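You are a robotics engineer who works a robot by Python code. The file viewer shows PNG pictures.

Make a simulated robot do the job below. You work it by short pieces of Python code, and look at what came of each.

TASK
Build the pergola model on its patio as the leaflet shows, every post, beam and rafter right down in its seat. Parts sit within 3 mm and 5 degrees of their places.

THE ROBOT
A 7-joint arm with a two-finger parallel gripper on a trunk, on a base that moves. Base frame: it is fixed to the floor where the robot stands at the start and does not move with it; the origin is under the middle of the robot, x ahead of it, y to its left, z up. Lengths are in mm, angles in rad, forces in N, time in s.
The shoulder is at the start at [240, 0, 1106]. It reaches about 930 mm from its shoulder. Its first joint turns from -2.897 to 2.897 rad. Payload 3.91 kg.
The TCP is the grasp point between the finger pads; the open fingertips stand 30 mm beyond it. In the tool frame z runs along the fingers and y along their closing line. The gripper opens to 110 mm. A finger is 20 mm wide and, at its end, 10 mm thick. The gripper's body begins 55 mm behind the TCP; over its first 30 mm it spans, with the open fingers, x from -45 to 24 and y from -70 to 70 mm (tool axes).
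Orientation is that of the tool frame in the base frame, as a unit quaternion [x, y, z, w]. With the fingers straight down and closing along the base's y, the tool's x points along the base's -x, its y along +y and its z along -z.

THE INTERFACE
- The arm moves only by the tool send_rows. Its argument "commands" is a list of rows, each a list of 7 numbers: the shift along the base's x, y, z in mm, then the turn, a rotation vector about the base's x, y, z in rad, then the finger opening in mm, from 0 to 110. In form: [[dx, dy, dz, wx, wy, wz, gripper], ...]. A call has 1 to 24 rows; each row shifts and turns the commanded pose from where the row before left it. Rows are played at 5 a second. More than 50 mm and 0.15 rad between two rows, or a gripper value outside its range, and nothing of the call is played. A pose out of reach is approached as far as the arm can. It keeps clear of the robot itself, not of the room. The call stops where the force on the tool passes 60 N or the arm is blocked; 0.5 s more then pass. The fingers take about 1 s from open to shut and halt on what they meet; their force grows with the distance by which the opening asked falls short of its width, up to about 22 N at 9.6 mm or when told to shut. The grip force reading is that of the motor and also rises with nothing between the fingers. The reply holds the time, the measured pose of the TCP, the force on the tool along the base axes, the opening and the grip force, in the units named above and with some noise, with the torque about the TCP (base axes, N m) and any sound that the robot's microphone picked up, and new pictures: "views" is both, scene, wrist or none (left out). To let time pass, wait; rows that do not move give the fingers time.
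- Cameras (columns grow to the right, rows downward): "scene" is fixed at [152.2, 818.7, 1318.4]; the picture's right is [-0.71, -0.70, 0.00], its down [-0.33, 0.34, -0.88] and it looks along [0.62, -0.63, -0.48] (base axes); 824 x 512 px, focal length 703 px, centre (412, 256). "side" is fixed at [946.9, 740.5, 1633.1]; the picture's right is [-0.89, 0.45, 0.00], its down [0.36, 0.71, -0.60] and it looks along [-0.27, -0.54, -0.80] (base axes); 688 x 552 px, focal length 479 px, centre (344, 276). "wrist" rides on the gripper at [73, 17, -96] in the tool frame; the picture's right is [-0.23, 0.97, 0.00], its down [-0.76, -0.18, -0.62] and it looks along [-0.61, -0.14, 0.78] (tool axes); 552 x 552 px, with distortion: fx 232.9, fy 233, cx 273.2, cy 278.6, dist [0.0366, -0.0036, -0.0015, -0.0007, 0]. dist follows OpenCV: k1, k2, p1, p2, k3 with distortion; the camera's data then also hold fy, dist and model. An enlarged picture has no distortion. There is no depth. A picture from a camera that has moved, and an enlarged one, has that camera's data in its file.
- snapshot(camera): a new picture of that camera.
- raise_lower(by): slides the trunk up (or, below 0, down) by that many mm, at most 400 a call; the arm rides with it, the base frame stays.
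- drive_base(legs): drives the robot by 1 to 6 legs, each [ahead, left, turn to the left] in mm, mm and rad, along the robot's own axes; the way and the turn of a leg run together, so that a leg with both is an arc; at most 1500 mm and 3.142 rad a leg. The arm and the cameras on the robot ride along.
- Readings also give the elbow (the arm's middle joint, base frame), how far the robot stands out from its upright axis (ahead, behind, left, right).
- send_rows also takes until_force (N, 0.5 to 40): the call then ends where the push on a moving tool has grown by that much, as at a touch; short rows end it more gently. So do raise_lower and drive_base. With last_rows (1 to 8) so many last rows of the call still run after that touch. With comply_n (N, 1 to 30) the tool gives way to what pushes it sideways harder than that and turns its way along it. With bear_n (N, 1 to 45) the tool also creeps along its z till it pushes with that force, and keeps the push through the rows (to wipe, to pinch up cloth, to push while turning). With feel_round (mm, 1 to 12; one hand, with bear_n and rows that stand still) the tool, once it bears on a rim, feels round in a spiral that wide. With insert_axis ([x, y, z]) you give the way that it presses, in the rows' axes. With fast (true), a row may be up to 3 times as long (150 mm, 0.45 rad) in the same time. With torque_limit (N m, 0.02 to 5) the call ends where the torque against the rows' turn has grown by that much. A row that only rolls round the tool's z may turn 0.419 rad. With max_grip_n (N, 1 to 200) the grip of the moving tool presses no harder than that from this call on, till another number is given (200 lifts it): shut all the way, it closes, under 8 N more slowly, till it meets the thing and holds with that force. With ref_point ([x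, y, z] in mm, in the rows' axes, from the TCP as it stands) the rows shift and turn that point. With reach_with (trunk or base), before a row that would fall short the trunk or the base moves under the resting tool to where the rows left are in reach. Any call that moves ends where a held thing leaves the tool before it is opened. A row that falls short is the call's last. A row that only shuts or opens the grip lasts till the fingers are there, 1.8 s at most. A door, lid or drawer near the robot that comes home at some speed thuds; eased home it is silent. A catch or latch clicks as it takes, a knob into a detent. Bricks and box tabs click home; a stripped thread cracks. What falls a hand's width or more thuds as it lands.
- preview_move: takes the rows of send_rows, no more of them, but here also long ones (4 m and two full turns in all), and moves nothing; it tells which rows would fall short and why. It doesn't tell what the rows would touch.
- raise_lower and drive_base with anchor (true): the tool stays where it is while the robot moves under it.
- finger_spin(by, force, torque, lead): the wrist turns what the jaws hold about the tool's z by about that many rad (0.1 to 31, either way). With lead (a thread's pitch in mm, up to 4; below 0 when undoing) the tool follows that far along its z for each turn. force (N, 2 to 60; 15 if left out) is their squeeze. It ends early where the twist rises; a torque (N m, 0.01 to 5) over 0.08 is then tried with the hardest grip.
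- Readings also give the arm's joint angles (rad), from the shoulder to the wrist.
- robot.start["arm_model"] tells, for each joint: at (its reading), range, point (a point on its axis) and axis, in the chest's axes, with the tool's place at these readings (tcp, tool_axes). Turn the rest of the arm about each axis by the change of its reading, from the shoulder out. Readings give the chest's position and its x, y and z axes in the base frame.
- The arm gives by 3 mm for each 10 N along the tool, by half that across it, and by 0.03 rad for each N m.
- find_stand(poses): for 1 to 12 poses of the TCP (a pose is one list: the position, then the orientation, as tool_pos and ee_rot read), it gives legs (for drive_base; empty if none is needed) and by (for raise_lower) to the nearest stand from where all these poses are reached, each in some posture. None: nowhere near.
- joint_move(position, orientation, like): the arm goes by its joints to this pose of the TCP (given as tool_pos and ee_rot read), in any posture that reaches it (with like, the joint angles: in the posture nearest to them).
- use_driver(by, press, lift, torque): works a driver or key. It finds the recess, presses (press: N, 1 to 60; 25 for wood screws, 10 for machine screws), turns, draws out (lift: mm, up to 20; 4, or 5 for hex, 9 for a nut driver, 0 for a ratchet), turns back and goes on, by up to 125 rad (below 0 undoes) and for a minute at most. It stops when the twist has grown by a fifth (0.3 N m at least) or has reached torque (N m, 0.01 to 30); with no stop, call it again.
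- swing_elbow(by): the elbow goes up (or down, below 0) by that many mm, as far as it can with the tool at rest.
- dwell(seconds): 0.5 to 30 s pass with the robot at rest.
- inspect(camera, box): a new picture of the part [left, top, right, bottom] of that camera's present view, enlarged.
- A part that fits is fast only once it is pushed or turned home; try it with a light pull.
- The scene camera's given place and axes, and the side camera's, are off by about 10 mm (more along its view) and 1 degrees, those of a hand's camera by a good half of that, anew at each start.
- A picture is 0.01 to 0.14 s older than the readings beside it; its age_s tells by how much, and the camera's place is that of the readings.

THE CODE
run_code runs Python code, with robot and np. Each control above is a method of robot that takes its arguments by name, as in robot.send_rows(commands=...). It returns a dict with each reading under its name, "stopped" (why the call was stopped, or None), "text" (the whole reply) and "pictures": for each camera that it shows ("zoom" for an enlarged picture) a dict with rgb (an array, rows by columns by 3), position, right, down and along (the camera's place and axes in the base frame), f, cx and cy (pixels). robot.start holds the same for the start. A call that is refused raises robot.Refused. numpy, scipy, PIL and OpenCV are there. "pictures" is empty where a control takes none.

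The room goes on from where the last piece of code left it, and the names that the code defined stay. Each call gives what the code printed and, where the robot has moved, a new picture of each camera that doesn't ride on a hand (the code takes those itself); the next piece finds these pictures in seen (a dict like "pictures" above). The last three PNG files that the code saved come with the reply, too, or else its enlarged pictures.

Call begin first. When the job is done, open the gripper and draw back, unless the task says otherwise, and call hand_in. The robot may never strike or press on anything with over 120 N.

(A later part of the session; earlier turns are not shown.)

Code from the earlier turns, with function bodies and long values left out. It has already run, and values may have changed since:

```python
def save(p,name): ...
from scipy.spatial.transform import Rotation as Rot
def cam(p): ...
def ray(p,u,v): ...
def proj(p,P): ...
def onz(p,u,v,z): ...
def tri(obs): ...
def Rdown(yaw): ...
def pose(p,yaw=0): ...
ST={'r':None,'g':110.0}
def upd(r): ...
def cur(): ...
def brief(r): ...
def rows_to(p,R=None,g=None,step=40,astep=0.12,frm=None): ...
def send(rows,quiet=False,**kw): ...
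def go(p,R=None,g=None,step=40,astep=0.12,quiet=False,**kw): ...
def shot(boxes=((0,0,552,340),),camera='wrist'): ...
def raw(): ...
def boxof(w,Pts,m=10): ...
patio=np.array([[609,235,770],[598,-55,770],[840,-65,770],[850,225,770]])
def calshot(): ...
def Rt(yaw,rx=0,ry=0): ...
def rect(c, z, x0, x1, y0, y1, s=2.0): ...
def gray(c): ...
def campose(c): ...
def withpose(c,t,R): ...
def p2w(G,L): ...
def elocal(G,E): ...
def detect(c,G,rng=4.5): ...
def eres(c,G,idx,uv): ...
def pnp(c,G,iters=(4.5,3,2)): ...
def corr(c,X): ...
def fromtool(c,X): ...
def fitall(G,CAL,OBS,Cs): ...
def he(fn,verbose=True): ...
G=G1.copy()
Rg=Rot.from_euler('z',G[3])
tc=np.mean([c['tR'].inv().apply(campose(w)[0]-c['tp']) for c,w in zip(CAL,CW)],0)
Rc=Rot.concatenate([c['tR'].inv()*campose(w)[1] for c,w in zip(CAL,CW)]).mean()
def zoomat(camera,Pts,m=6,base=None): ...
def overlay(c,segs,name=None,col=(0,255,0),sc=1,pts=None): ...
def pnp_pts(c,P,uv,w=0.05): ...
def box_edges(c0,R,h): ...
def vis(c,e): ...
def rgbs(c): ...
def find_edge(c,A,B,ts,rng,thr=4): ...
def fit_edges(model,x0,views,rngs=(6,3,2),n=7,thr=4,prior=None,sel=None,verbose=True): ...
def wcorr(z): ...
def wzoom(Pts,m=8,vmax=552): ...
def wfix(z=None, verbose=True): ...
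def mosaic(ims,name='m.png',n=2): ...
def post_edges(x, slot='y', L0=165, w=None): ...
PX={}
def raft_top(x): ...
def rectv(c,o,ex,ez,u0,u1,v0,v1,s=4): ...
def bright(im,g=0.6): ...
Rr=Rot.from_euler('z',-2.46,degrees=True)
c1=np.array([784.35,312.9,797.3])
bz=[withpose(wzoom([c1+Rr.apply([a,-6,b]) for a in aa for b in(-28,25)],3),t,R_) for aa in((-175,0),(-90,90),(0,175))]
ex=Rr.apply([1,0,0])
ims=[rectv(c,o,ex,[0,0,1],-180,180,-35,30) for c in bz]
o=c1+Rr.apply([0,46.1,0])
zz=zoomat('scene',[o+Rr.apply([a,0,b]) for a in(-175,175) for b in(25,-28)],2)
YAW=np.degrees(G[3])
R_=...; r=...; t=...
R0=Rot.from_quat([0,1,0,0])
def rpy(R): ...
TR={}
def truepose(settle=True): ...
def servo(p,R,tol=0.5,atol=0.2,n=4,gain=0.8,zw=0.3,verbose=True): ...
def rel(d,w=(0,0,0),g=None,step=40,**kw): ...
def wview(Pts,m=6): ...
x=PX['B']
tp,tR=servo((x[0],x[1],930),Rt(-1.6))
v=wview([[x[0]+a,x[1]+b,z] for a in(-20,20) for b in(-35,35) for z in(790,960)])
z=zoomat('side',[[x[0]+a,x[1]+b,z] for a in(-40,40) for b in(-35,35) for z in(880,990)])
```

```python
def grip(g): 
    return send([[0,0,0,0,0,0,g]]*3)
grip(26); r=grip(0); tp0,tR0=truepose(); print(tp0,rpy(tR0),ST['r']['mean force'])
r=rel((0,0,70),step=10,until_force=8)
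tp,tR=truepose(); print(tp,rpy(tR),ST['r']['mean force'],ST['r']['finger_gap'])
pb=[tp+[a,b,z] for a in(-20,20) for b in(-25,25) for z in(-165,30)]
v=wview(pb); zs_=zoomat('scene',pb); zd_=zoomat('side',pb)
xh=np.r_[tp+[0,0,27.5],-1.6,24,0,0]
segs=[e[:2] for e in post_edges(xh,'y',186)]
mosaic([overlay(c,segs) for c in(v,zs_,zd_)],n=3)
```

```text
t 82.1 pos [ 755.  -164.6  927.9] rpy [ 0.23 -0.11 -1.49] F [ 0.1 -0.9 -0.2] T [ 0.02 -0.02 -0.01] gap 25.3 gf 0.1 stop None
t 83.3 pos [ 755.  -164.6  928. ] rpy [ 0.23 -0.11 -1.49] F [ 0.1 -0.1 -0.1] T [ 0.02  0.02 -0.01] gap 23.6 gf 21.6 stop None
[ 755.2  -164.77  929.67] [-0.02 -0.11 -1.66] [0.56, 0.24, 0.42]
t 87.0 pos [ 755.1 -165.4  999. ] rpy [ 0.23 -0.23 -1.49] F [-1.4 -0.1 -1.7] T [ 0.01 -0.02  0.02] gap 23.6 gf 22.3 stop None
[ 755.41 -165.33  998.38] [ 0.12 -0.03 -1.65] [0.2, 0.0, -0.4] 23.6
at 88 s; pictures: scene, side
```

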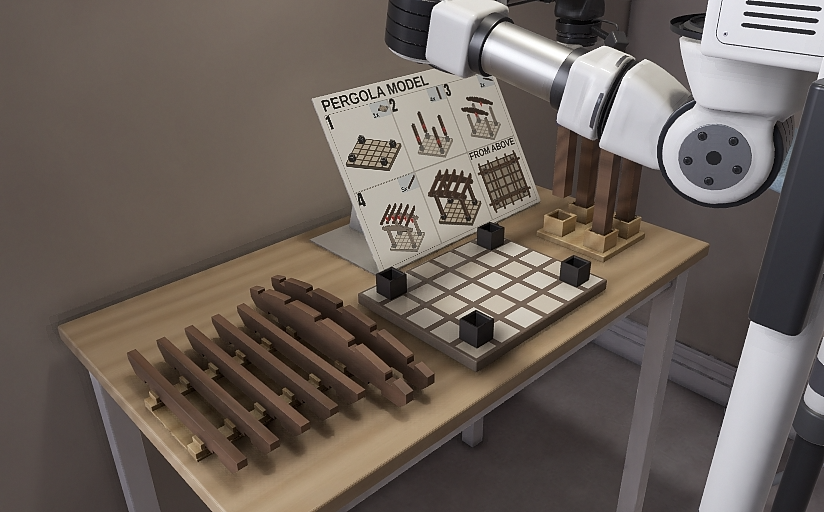

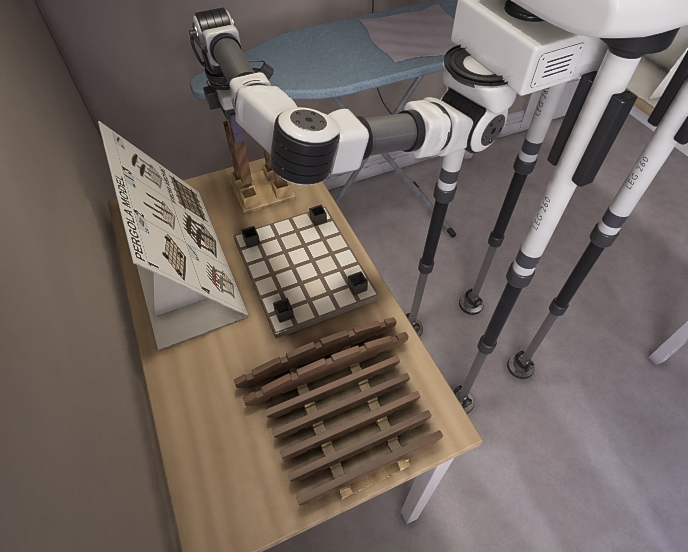

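```python
def sock(sx,sy,z=0): return p2w(G,[85.2*sx,112.25*sy,z])[0]
s=sock(1,1); print(s)
r=go((755,100,1005),Rt(YAW)); tp,tR=servo((s[0],s[1],992),Rt(YAW))
pb=[tp+[a,b,z] for a in(-20,20) for b in(-25,25) for z in(-200,-60)]
v=wview(pb+[tp+[-12,b,30] for b in(-15,15)]); zs_=zoomat('scene',pb); zd_=zoomat('side',pb)
xh=np.r_[tp+[0,0,27.8],YAW,24,0,0]
segs=[e[:2] for e in post_edges(xh,'y',186)]
mosaic([overlay(c,segs) for c in(v,zs_,zd_)],n=2)
```

```text
[810.51 196.85 779.6 ]
t 89.5 pos [ 754.3   99.6 1006.7] rpy [ 0.11  0.   -2.18] F [-0.3  0.5 -0.5] T [-0.04  0.01  0.  ] gap 23.6 gf 22.5 stop None
servo it 2 err [ 0.27  0.35 -0.05] rot [0.12 0.08 0.06] fix True 221
at 93 s; pictures: scene, side, m.png
```

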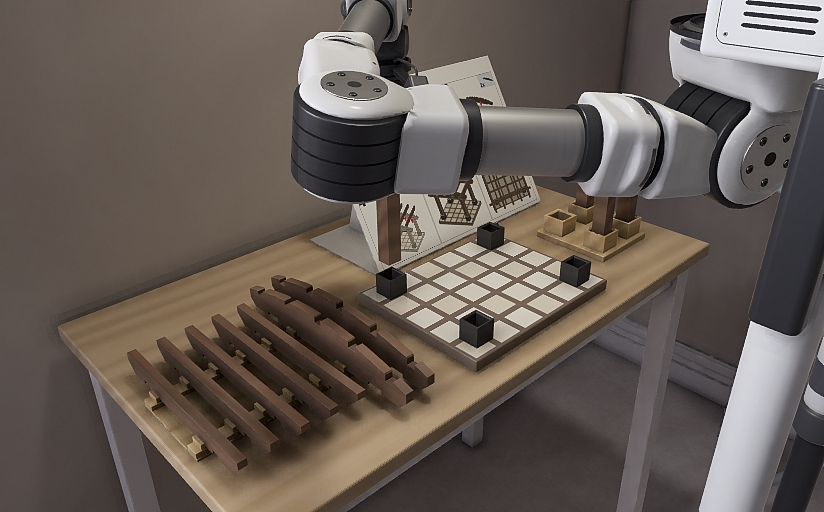

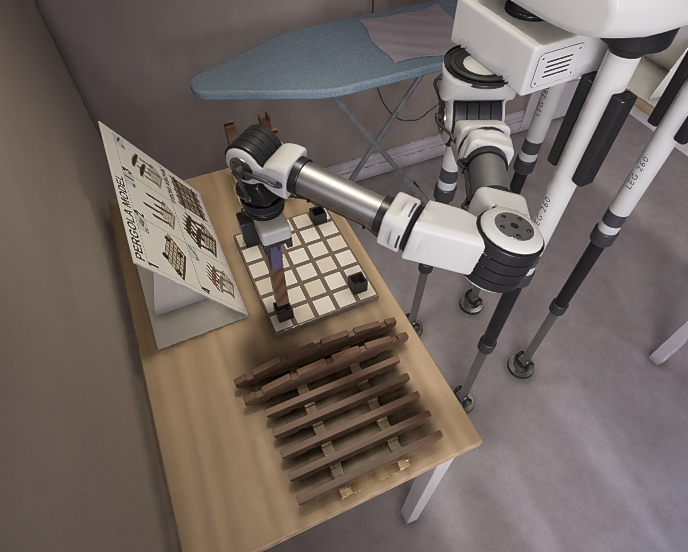

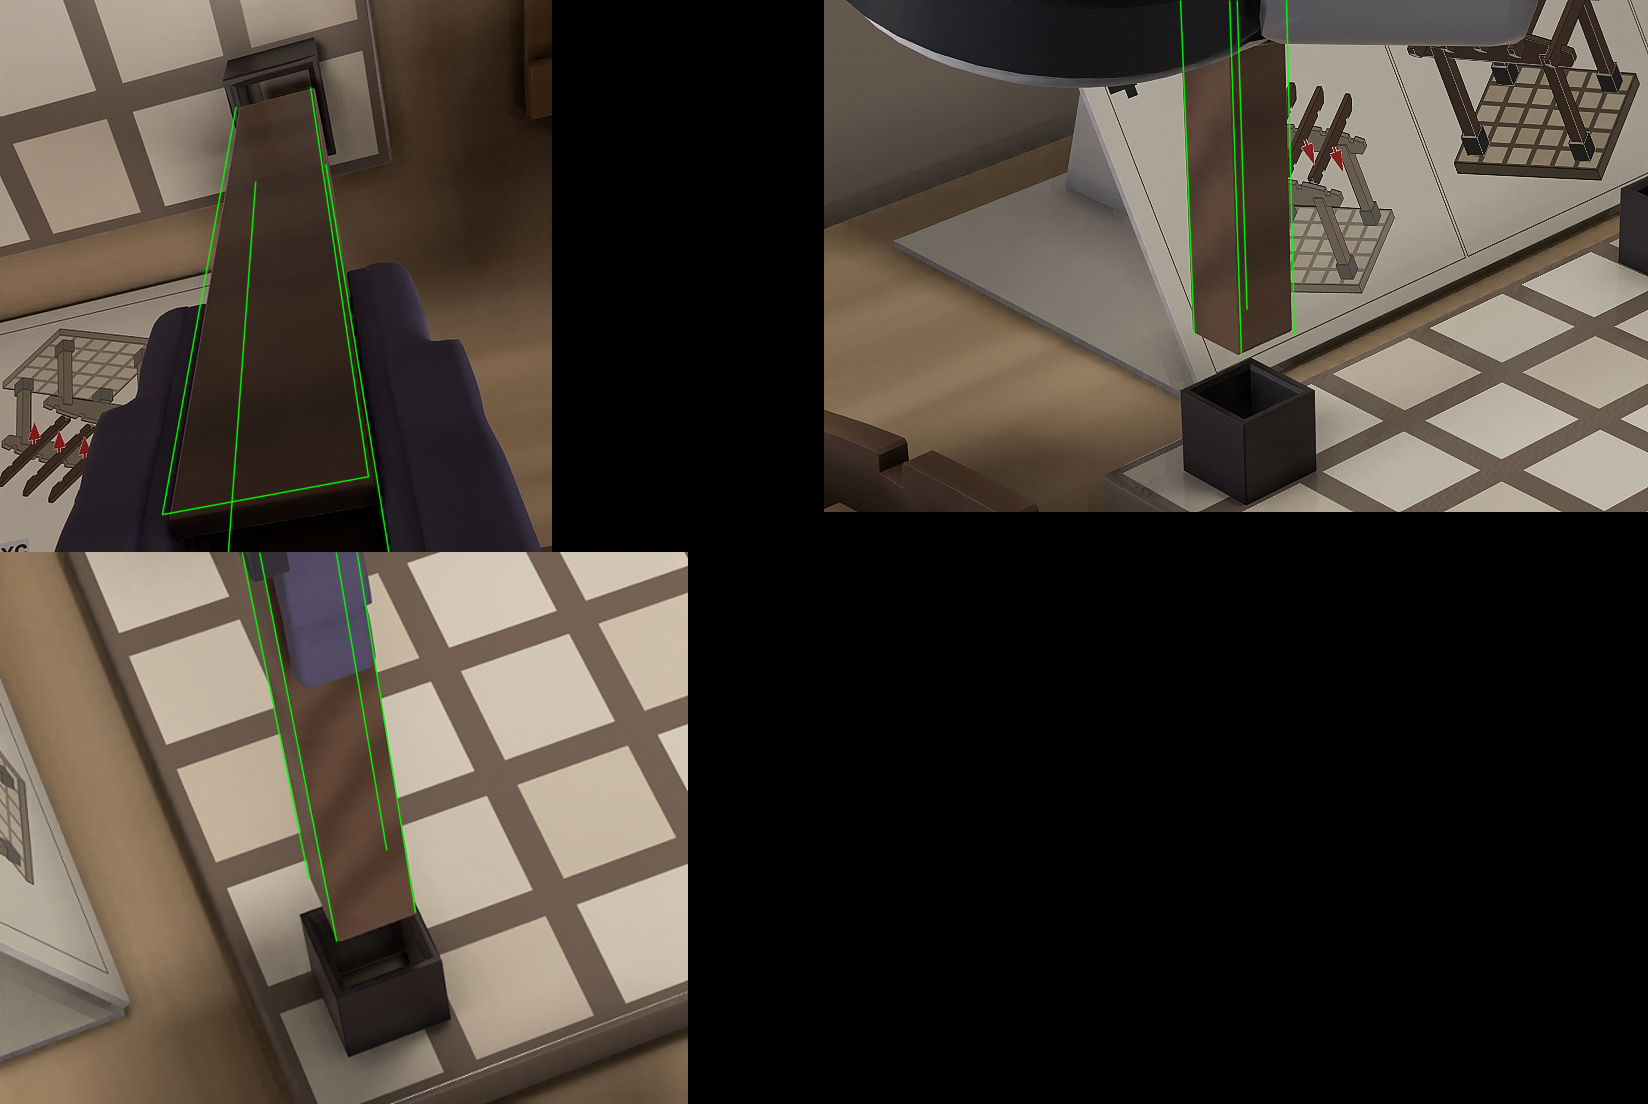

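```python
def postR(x): return Rot.from_euler('xy',x[4:6],degrees=True)*Rot.from_euler('z',x[3],degrees=True)
def held_post(x):
    # x: foot centre xyz, yaw, tilt x, tilt y, width, length
    R=postR(x); w,L=x[6],x[7]; f=np.array(x[:3])
    E=box_edges(f+R.apply([0,0,60]),R,[w/2,w/2,60])
    E=[e for e in E if not (e[3]@R.apply([0,0,1])>.9 or e[2]@R.apply([0,0,1])>.9)]
    E+=box_edges(f+R.apply([0,0,145]),R,[w/2,w/2,25])[8:]
    return E
x0=np.r_[tp+[0,0,27.8-186],YAW,0,0,23.7,186]
NE=len(held_post(x0))
def fit_post(x0,views,pri=np.array([0,0,0,1,0,0,0,1])):
    return fit_edges(held_post,x0,views,rngs=(7,4,2.5),n=9,prior=pri,sel=lambda vi,k: vi==0 or k<NE-4)
xp=fit_post(x0,[v,zs_,zd_])
print('foot in tool',tR.inv().apply(xp[:3]-tp),'foot-sock',xp[:3]-s,'tool rpy',rpy(tR))
segs=[e[:2] for e in held_post(xp)]
mosaic([overlay(c,segs) for c in(v,zs_,zd_)],n=2)
```

```text
fit [810.8  198.54 834.94  -2.39   0.24   0.07  23.78 186.  ] n 129 med 0.2
foot in tool [ -0.2    1.02 157.01] foot-sock [ 0.29  1.69 55.34] tool rpy [ 0.12  0.09 -2.19]
at 93 s; pictures: m.png
```

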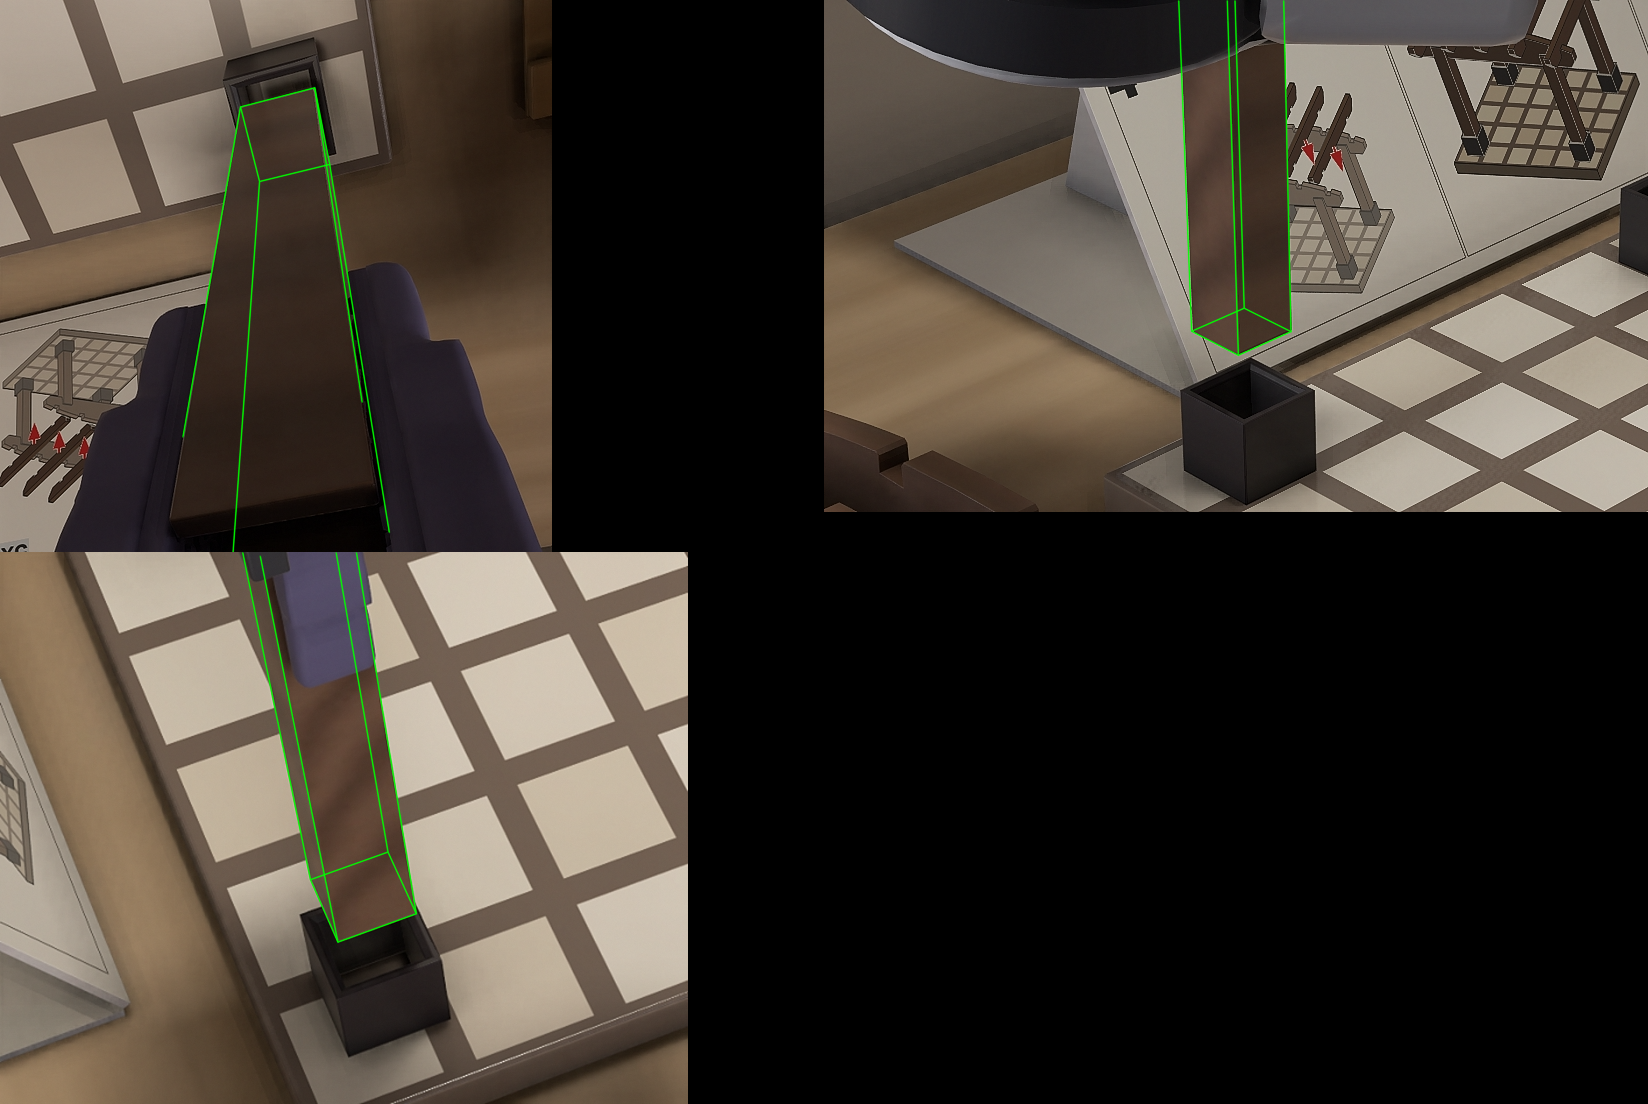

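```python
H={}
def sethold(p,R,tp,tR): H['p']=tR.inv().apply(np.array(p)-tp); H['R']=tR.inv()*R
def part():
    return TR['tp']+TR['tR'].apply(H['p']),TR['tR']*H['R']
def tool_for(p,R):
    tR=R*H['R'].inv(); return np.array(p)-tR.apply(H['p']),tR
def servo_part(p,R,tol=0.5,atol=0.25,n=5,gain=0.8,zw=0.3):
    tpt,tRt=tool_for(p,R)
    for i in range(n+1):
        tp,tR=truepose(); pp,pR=part(); e=pp-p; w=(tRt*tR.inv()).as_rotvec(); d=tpt-tp
        if (np.linalg.norm(e*[1,1,zw])<tol and np.degrees(np.linalg.norm(w))<atol) or i==n: break
        k=1 if np.linalg.norm(d)>3 else gain
        r=send(rows_to(tp+k*d,Rot.from_rotvec(k*w)*tR,frm=(tp,tR)),quiet=True)
        if r['stopped']: break
    print('servo_part it',i,'err',Rg.inv().apply(e),'rot',-np.degrees(w),'fix',TR['ok'],TR['n'],round(TR['e'],3))
    return e
def status(ref=None):
    truepose(); pp,pR=part(); r=ST['r']
    print('part',Rg.inv().apply(pp-(G[:3] if ref is None else ref)),'rot',(Rg.inv()*pR).as_euler('xyz',degrees=True),'F',np.array(r['mean force']),'T',np.array(r['wrist_torque']),'gap',r['finger_gap'],'fix',TR['ok'],TR['n'])
sethold(xp[:3],postR(xp),tp,tR)
servo_part(s+[0,0,36],Rg)
r=rel((0,0,-12),step=2,until_force=4); status(s)
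```

```text
servo_part it 5 err [ 1.21  0.52 -0.32] rot [-0.12 -0.26  0.37] fix True 210 0.028
t 100.3 pos [809.6 195.5 960.9] rpy [-0.23 -0.23 -1.72] F [ 0.1 -0.3 -1.4] T [-0.02  0.06  0.  ] gap 23.6 gf 21.9 stop None
part [ 0.34  0.24 24.19] rot [-0.12 -0.16  0.36] F [-0.52  0.05 -0.81] T [-0.02  0.11 -0.03] gap 23.6 fix True 203
at 101 s; pictures: scene, side, 289_zoom.png, 293_zoom.png, 297_zoom.png
```

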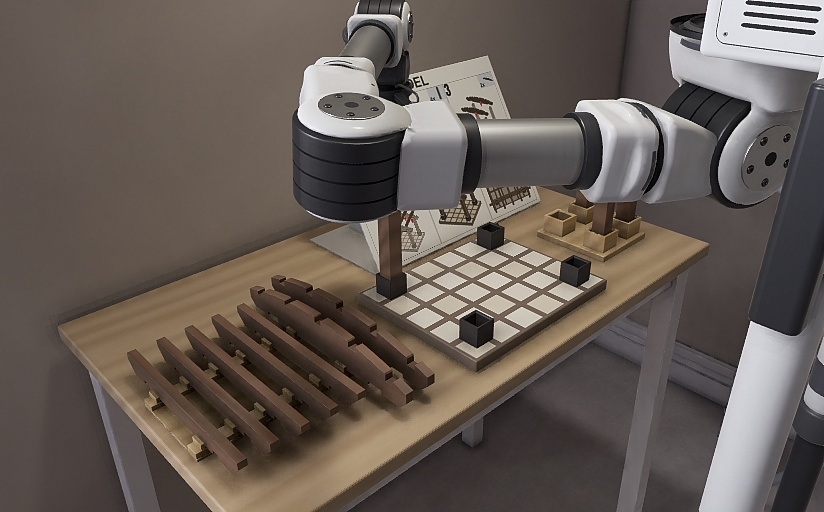

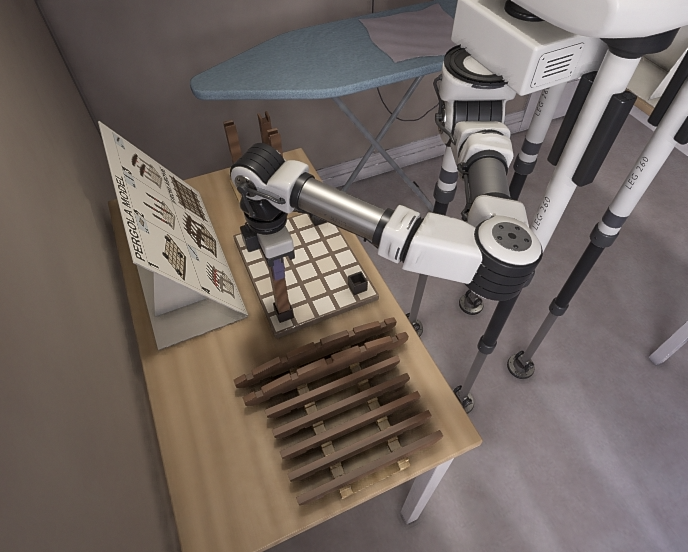

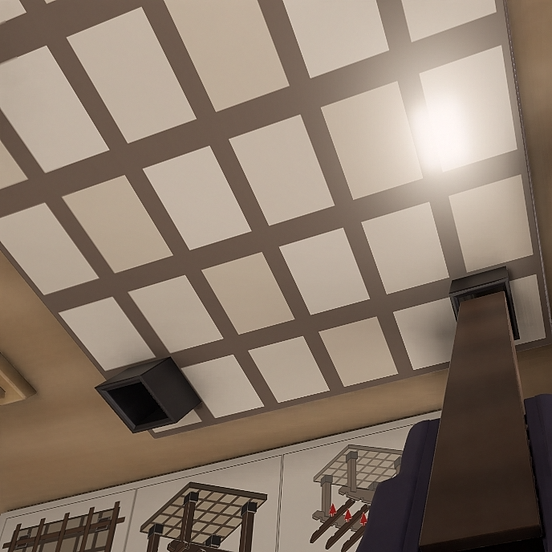

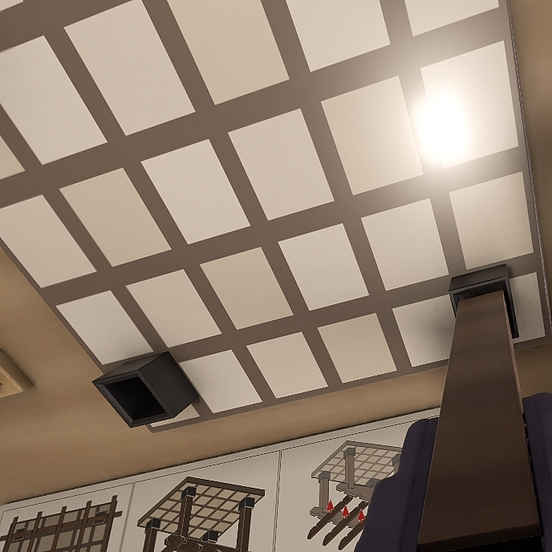

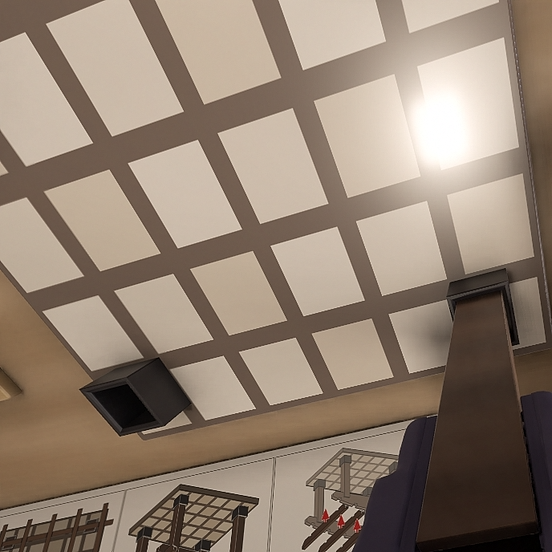

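```python
r=rel((0,0,-18),step=3,until_force=6); status(s)
r=rel((0,0,-10),step=1,until_force=6); status(s)
print(r['text'])
save(zoomat('scene',[s+[a,b,z] for a in(-20,20) for b in(-25,25) for z in(0,70)]),'a.png')
```

```text
t 102.4 pos [810.6 197.5 943.3] rpy [-0.23 -0.23 -1.72] F [ 0.   0.  -0.1] T [-0.02  0.07  0.01] gap 23.6 gf 22.2 stop None
part [0.68 0.59 6.14] rot [-0.11 -0.2   0.37] F [-0.62 -0.1  -0.88] T [ 0.01  0.03 -0.01] gap 23.6 fix True 191
t 105.4 pos [810.2 197.3 936.8] rpy [-0.11 -0.35 -1.72] F [-0.2 -0.6  0.2] T [ 0.03 -0.01 -0.02] gap 23.6 gf 21.9 stop stopped in row 10: the force on the tool changed by as much as was asked; the commanded pose now lies on the row's line, as far along as the tool got
part [0.65 0.32 0.4 ] rot [-0.11 -0.31  0.37] F [-0.05 -0.14  0.61] T [ 0.   -0.02  0.02] gap 23.6 fix True 187
clock: 105.4
tool_pos: [810.2, 197.3, 936.8]
ee_rot: [0.015, 1.0, -0.001, 0.003]
force: [-0.2, -0.6, 0.2]
wrist_torque: [0.03, -0.01, -0.02]
finger_gap: 23.6
gripper_force: 21.9
joint angles: [-1.141, 1.595, 1.478, 2.077, 1.508, 1.634, 2.234]
elbow: [568.8, 468.1, 1114.4]
joints allow a turn about the tool's z of: [0.698, -5.236]
trunk travel left (down, up): [-618.0, 64.0]
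robot x, y, heading: [148.1, 151.4, 0.001]
stands out: [713.0, 340.0, 379.0, 340.0]
chest position: [286.1, 153.1, 1102.5]
chest axes: [[1.0, 0.0, 0.0001], [0.0, 1.0, 0.0], [-0.0001, 0.0, 1.0]]
stopped in row 10: the force on the tool changed by as much as was asked; the commanded pose now lies on the row's line, as far along as the tool got
at 106 s; pictures: scene, side, a.png
```

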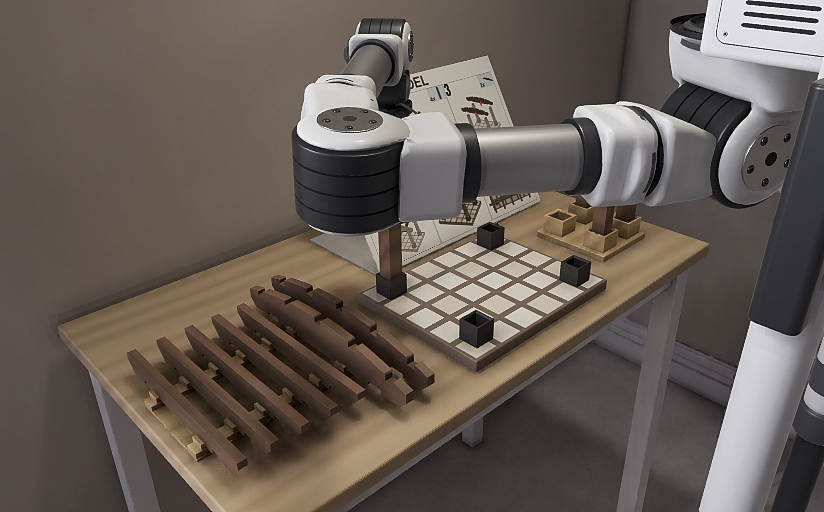

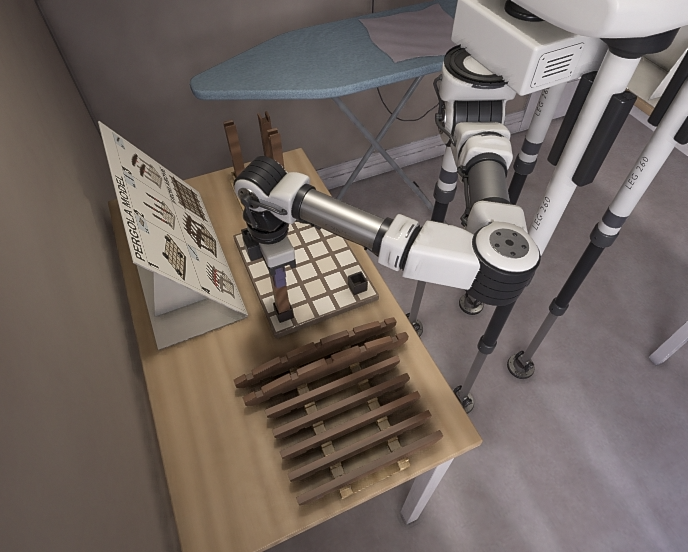

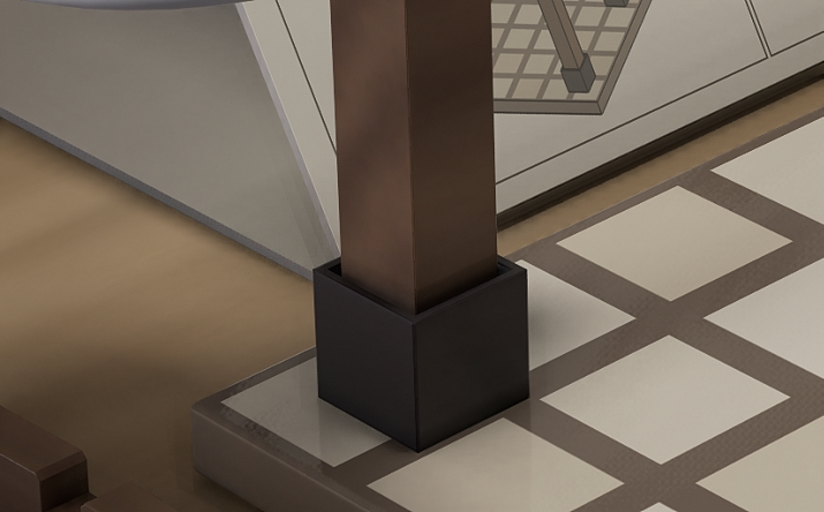

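```python
grip(44); r=rel((0,0,90),step=20,until_force=6)
def pick_post(k):
    x=PX[k]; R=Rt(x[3])
    go((x[0],x[1],1030),R,g=44,quiet=True)
    servo((x[0],x[1],997),R,tol=0.8,atol=0.3,n=2)
    r=rel((0,0,-67),step=15,until_force=6)
    if r['stopped']: return False
    servo((x[0],x[1],930),R,tol=0.6,atol=0.3,n=3)
    grip(26); r=grip(0)
    if abs(r['finger_gap']-23.6)>1: return False
    tp,tR=truepose(); sethold([x[0],x[1],771.5],Rot.from_euler('z',x[3],degrees=True),tp,tR); print('H',H['p'],ST['r']['mean force'])
    r=rel((0,0,80),step=10,until_force=8)
    return not r['stopped']
ok=pick_post('A'); print(ok)
def measure_post(Rtgt,name='m.png'):
    tp,tR=truepose(); pp,pR=part()
    pb=[tp+[a,b,z] for a in(-20,20) for b in(-25,25) for z in(-200,-60)]
    v=wview(pb+[tp+tR.apply([12,b,-30]) for b in(-15,15)]); vs=[v,zoomat('scene',pb),zoomat('side',pb)]
    e=pR.as_euler('zxy',degrees=True)
    xp=fit_post(np.r_[pp,e[0],e[1],e[2],23.78,186],vs,np.array([0,0,.3,1,.5,.5,5,1]))
    print('shift vs expected',xp[:3]-pp,'foot in tool',tR.inv().apply(xp[:3]-tp))
    mosaic([overlay(c,[e[:2] for e in held_post(xp)]) for c in vs],name,n=2)
    return xp,tp,tR
if ok:
    s=sock(-1,1); go((665,60,1012),Rt(YAW+45)); tp,tR=servo((s[0],s[1],992),Rt(YAW+90),tol=1,atol=.4,n=2)
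    xp,tp,tR=measure_post(None)
```

```text
t 107.2 pos [810.3 197.4 936.8] rpy [-0.23 -0.23 -1.72] F [ 0.  -0.5  0.3] T [ 0.   -0.01 -0.01] gap 43.7 gf 0.0 stop None
t 111.1 pos [ 808.9  196.  1025.3] rpy [-0.11 -0.35 -1.6 ] F [-1.  -0.7  0.1] T [ 0.03 -0.02 -0.02] gap 43.7 gf 0.0 stop None
servo it 1 err [-0.65  0.14 -0.7 ] rot [ 0.08 -0.09 -0.18] fix True 183
t 118.3 pos [ 673.7 -161.6  931.7] rpy [ 0.12 -0.11 -2.64] F [ 0.2 -1.2  0.3] T [-0.03  0.02  0.  ] gap 43.7 gf 0.0 stop None
servo it 1 err [0.41 0.26 0.31] rot [ 0.08 -0.11 -0.19] fix True 132
t 121.0 pos [ 670.6 -160.5  930.5] rpy [ 0.   -0.11 -2.64] F [ 0.3 -0.2  0.2] T [ 0.02 -0.02  0.  ] gap 25.6 gf 0.1 stop None
t 122.2 pos [ 670.6 -160.5  930.5] rpy [ 0.12 -0.11 -2.64] F [0.  0.3 0.1] T [ 0.02 -0.01 -0.02] gap 23.5 gf 22.3 stop None
H [  0.69  -0.73 158.81] [-0.07, 0.25, 0.61]
t 126.4 pos [ 671.9 -161.4 1010.5] rpy [ 0.   -0.11 -2.64] F [ 0.4 -0.3 -1. ] T [ 0.02 -0.01 -0.02] gap 23.5 gf 22.5 stop None
True
t 128.2 pos [ 666.5   60.4 1010.4] rpy [-0.24  0.34 42.81] F [ 0.1  1.  -0.9] T [ 0.03  0.   -0.03] gap 23.5 gf 21.6 stop None
servo it 1 err [-0.47  0.12  1.34] rot [ 0.28  0.03 -0.06] fix True 182
fit [638.7  203.79 834.73  87.37   0.39   0.13  23.74 186.  ] n 125 med 0.23
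shift vs expected [-1.75  0.18  0.12] foot in tool [  0.59   1.02 158.69]
at 131 s; pictures: scene, side, m.png
```

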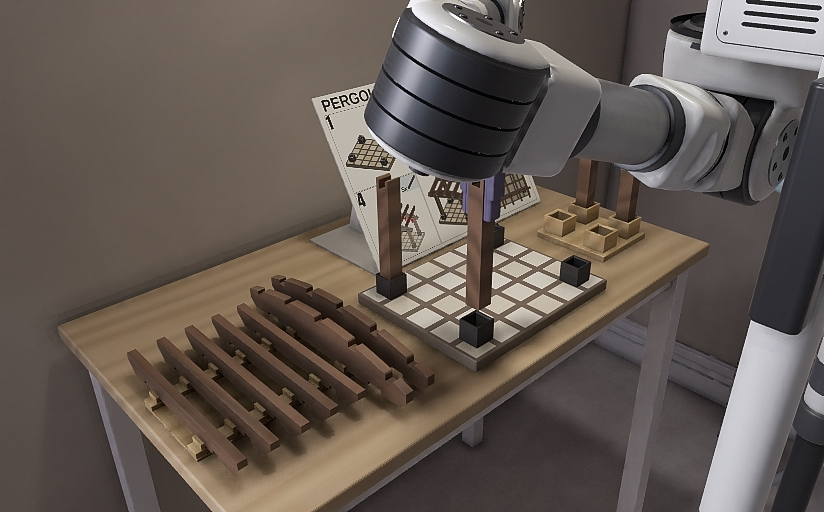

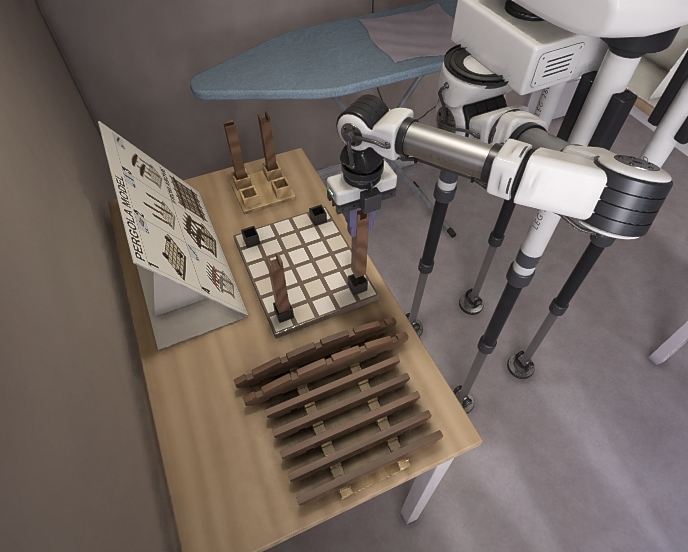

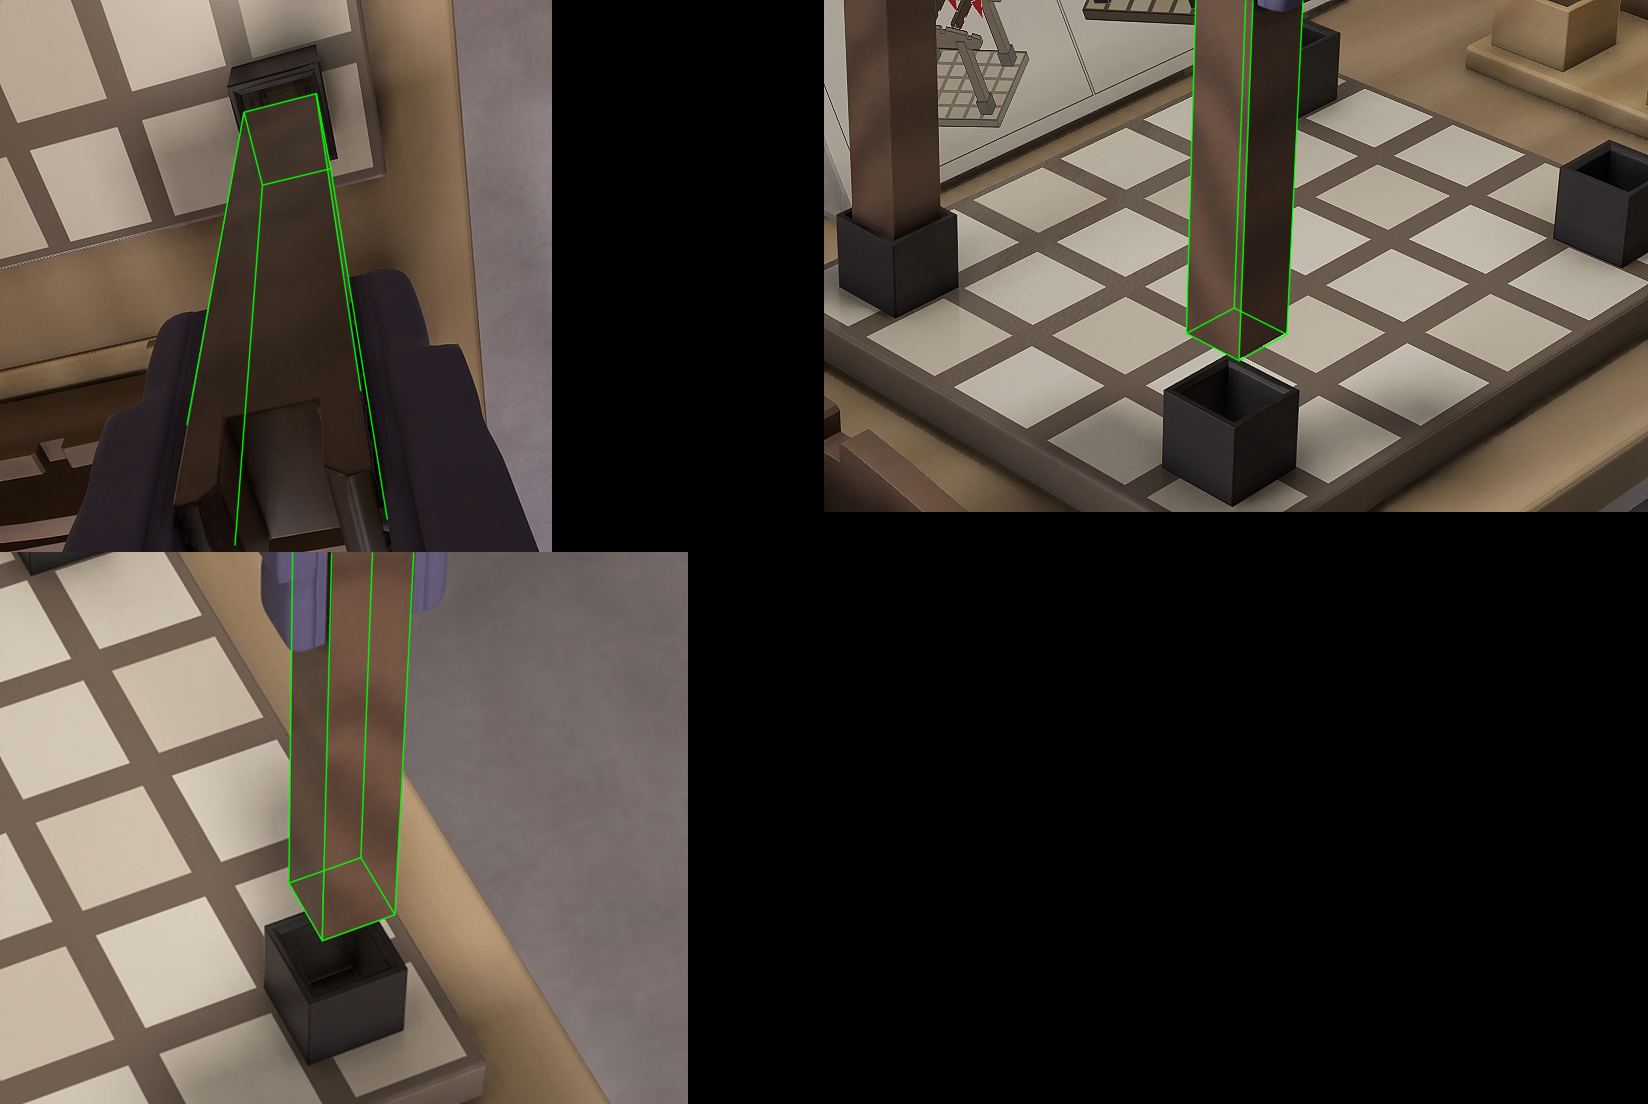

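```python
def insert_post(s,Rtgt):
    servo_part(s+[0,0,36],Rtgt,tol=0.6,atol=0.35,n=4,gain=0.7)
    r=rel((0,0,-12),step=2,until_force=4); status(s)
    if r['stopped']: return False
    r=rel((0,0,-18),step=3,until_force=6); status(s)
    if r['stopped']: return False
    r=rel((0,0,-12),step=1,until_force=6); status(s)
    return part()[0][2]-s[2]<1.2
sethold(xp[:3],postR(xp),tp,tR)
ok=insert_post(s,Rg*Rot.from_euler('z',90,degrees=True)); print(ok)
save(zoomat('scene',[s+[a,b,z] for a in(-20,20) for b in(-25,25) for z in(0,70)]),'a.png')
```

```text
servo_part it 4 err [ 2.33 -0.18  2.89] rot [-0.31  0.13  0.12] fix True 175 0.031
t 137.6 pos [644.2 204.5 971.3] rpy [-0.09  0.4  88.22] F [-1.3 -0.8 -0.1] T [ 0.02  0.   -0.01] gap 23.5 gf 22.2 stop stopped in row 5: the force on the tool changed by as much as was asked; the commanded pose now lies on the row's line, as far along as the tool got
part [ 3.74 -0.31 32.3 ] rot [ 0.08  0.32 90.12] F [-0.15  0.21 -0.05] T [ 0.   -0.03 -0.01] gap 23.5 fix True 173
False
at 138 s; pictures: scene, side, a.png
```

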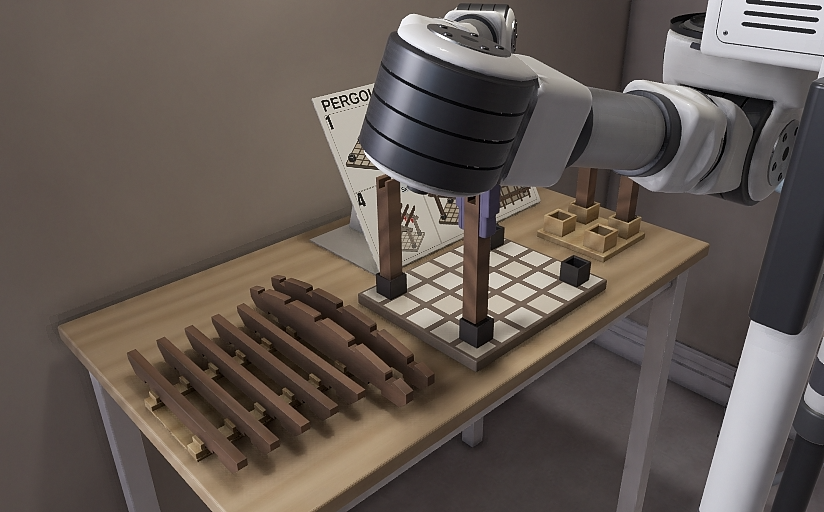

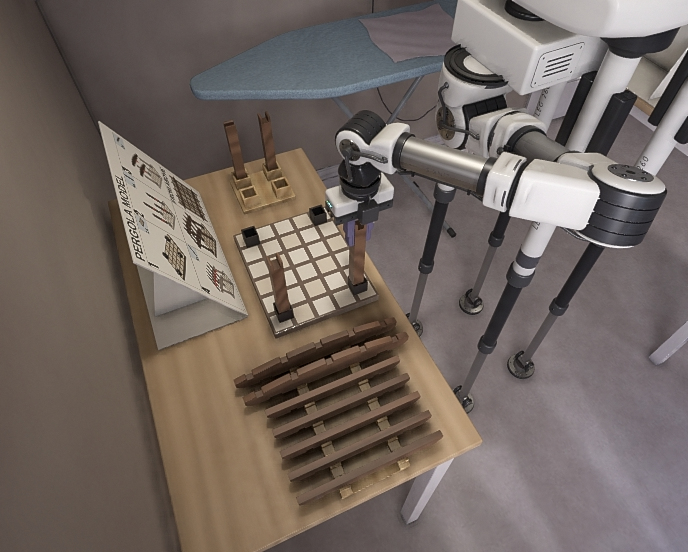

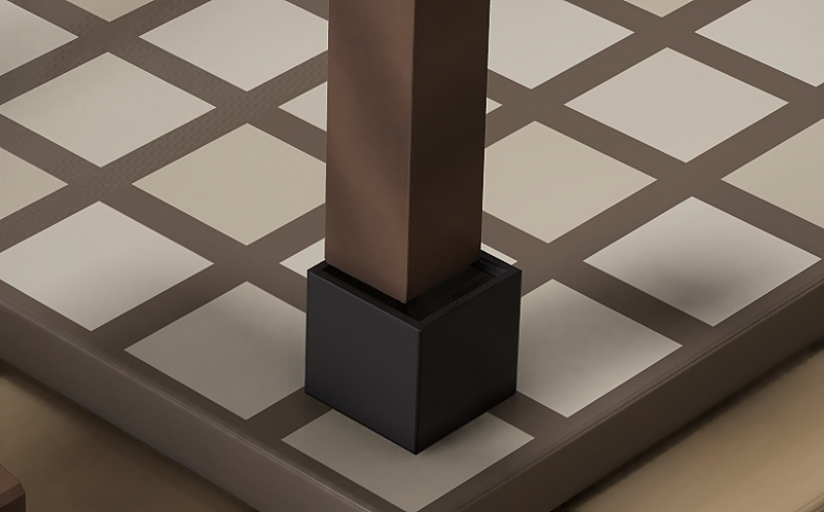

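```python
r=send([[0,0,4,0,0,0,0]]*2); status(s)
for d in [(0,0,0),(0,0,0),(-2,0,0),(0,0,0),(0,0,0),(-1,0,0),(0,0,0),(0,0,0)]:
    r=send([[*d,0,0,0,0]]+[[0,0,0,0,0,0,0]]*2,quiet=True); print(d,r['clock'],r['joint angles'],r['chest position'],end=' '); status(s)
save(raw(),'w.png')
```

```text
t 138.9 pos [644.  203.  978.8] rpy [-0.01  0.32 88.22] F [-0.9  0.2 -0.5] T [-0.03  0.03 -0.02] gap 23.5 gf 21.4 stop None
part [ 2.76 -1.04 40.46] rot [ 0.13  0.3  90.12] F [-0.19  0.07 -0.36] T [0.02 0.01 0.  ] gap 23.5 fix True 180
(0, 0, 0) 140.1 [-1.536, 1.824, 1.332, 2.56, 1.23, 1.482, 0.562] [286.5, 152.2, 1104.8] part [ 2.78 -1.07 40.43] rot [ 0.13  0.31 90.12] F [-0.18  0.   -0.77] T [-0.02 -0.04  0.01] gap 23.5 fix True 180
(0, 0, 0) 141.3 [-1.536, 1.824, 1.332, 2.56, 1.23, 1.482, 0.562] [286.5, 152.2, 1104.8] part [ 2.76 -1.07 40.43] rot [ 0.13  0.31 90.12] F [-0.11  0.09 -0.64] T [-0.03 -0.01 -0.01] gap 23.5 fix True 179
(-2, 0, 0) 142.5 [-1.539, 1.824, 1.326, 2.564, 1.227, 1.484, 0.562] [286.6, 152.2, 1104.8] part [ 1.35 -1.11 41.09] rot [ 0.13  0.34 90.12] F [-0.02  0.12 -0.49] T [-0.03  0.    0.  ] gap 23.5 fix True 181
(0, 0, 0) 143.7 [-1.539, 1.824, 1.326, 2.564, 1.227, 1.484, 0.562] [286.5, 152.2, 1104.8] part [ 1.33 -1.11 41.09] rot [ 0.13  0.33 90.12] F [-0.14 -0.27 -0.62] T [0.01 0.01 0.02] gap 23.5 fix True 181
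(0, 0, 0) 144.9 [-1.539, 1.824, 1.326, 2.564, 1.227, 1.484, 0.562] [286.5, 152.2, 1104.8] part [ 1.33 -1.11 41.09] rot [ 0.13  0.33 90.12] F [ 0.11  0.27 -0.43] T [-0.01  0.    0.01] gap 23.5 fix True 181
(-1, 0, 0) 146.3 [-1.539, 1.824, 1.326, 2.564, 1.227, 1.484, 0.562] [286.5, 152.2, 1104.8] part [ 1.34 -1.11 41.09] rot [ 0.13  0.34 90.12] F [ 0.17 -0.13 -0.64] T [-0.01 -0.01 -0.01] gap 23.5 fix True 181
(0, 0, 0) 147.6 [-1.539, 1.824, 1.326, 2.564, 1.227, 1.484, 0.562] [286.5, 152.2, 1104.8] part [ 1.32 -1.1  41.09] rot [ 0.13  0.33 90.12] F [-0.26  0.1  -0.47] T [0.01 0.   0.  ] gap 23.5 fix True 180
(0, 0, 0) 148.9 [-1.539, 1.824, 1.326, 2.564, 1.227, 1.484, 0.562] [286.5, 152.2, 1104.8] part [ 1.35 -1.1  41.09] rot [ 0.13  0.34 90.12] F [-0.15 -0.05 -0.76] T [0.01 0.   0.  ] gap 23.5 fix True 181
at 149 s; pictures: scene, side, w.png
```

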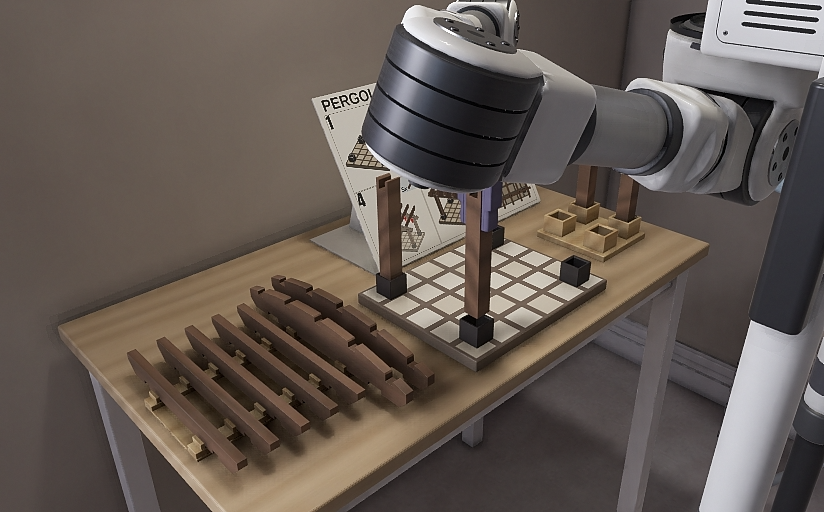

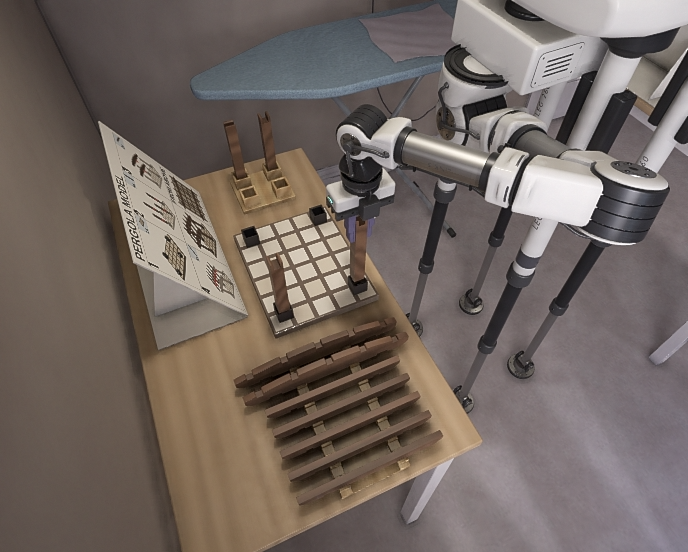

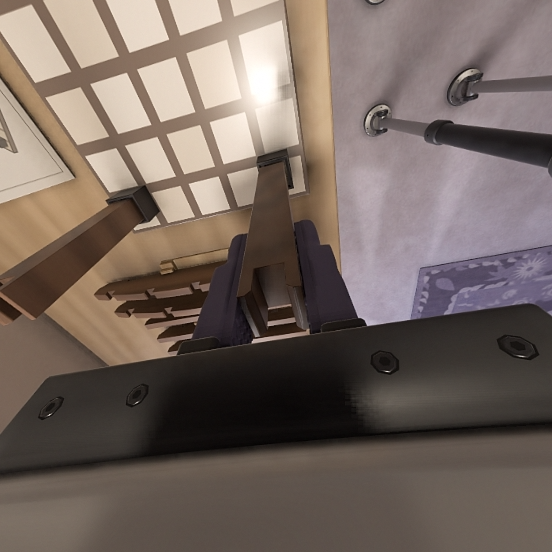

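```python
r=rel((5,0,40),step=10)
r=upd(robot.drive_base(legs=[[-70,0,0]],anchor=True)); brief(r); print(r['joint angles'],r['robot x, y, heading'],r['elbow'])
status(s); print(TR['tp']-cur()[0])
servo_part(s+[0,0,45],Rg*Rot.from_euler('z',90,degrees=True),tol=0.6,atol=0.35,n=3,gain=0.7); print(ST['r']['joint angles'])
save(raw(),'w.png')
```

```text
t 150.8 pos [ 645.9  202.7 1017.5] rpy [-0.01  0.32 88.22] F [-0.5  0.1 -0.5] T [0.   0.04 0.02] gap 23.5 gf 21.7 stop None
t 152.8 pos [ 644.1  205.1 1016.9] rpy [-0.01  0.32 88.22] F [ 0.5  0.  -0.7] T [0.01 0.   0.03] gap 23.5 gf 22.3 stop None
[-1.384, 1.871, 1.319, 2.316, 1.178, 1.539, 0.639] [74.8, 152.0, 0.003] [411.8, 482.6, 1216.6]
part [ 3.89 -0.64 79.58] rot [ 0.13  0.34 90.12] F [ 0.3   0.02 -0.79] T [0. 0. 0.] gap 23.5 fix True 183
[ 0.82 -0.61  1.16]
servo_part it 2 err [ 0.01 -0.16 -0.1 ] rot [ 0.04 -0.21  0.12] fix True 178 0.03
[-1.384, 1.841, 1.403, 2.367, 1.267, 1.489, 0.609]
at 156 s; pictures: scene, side, w.png
```

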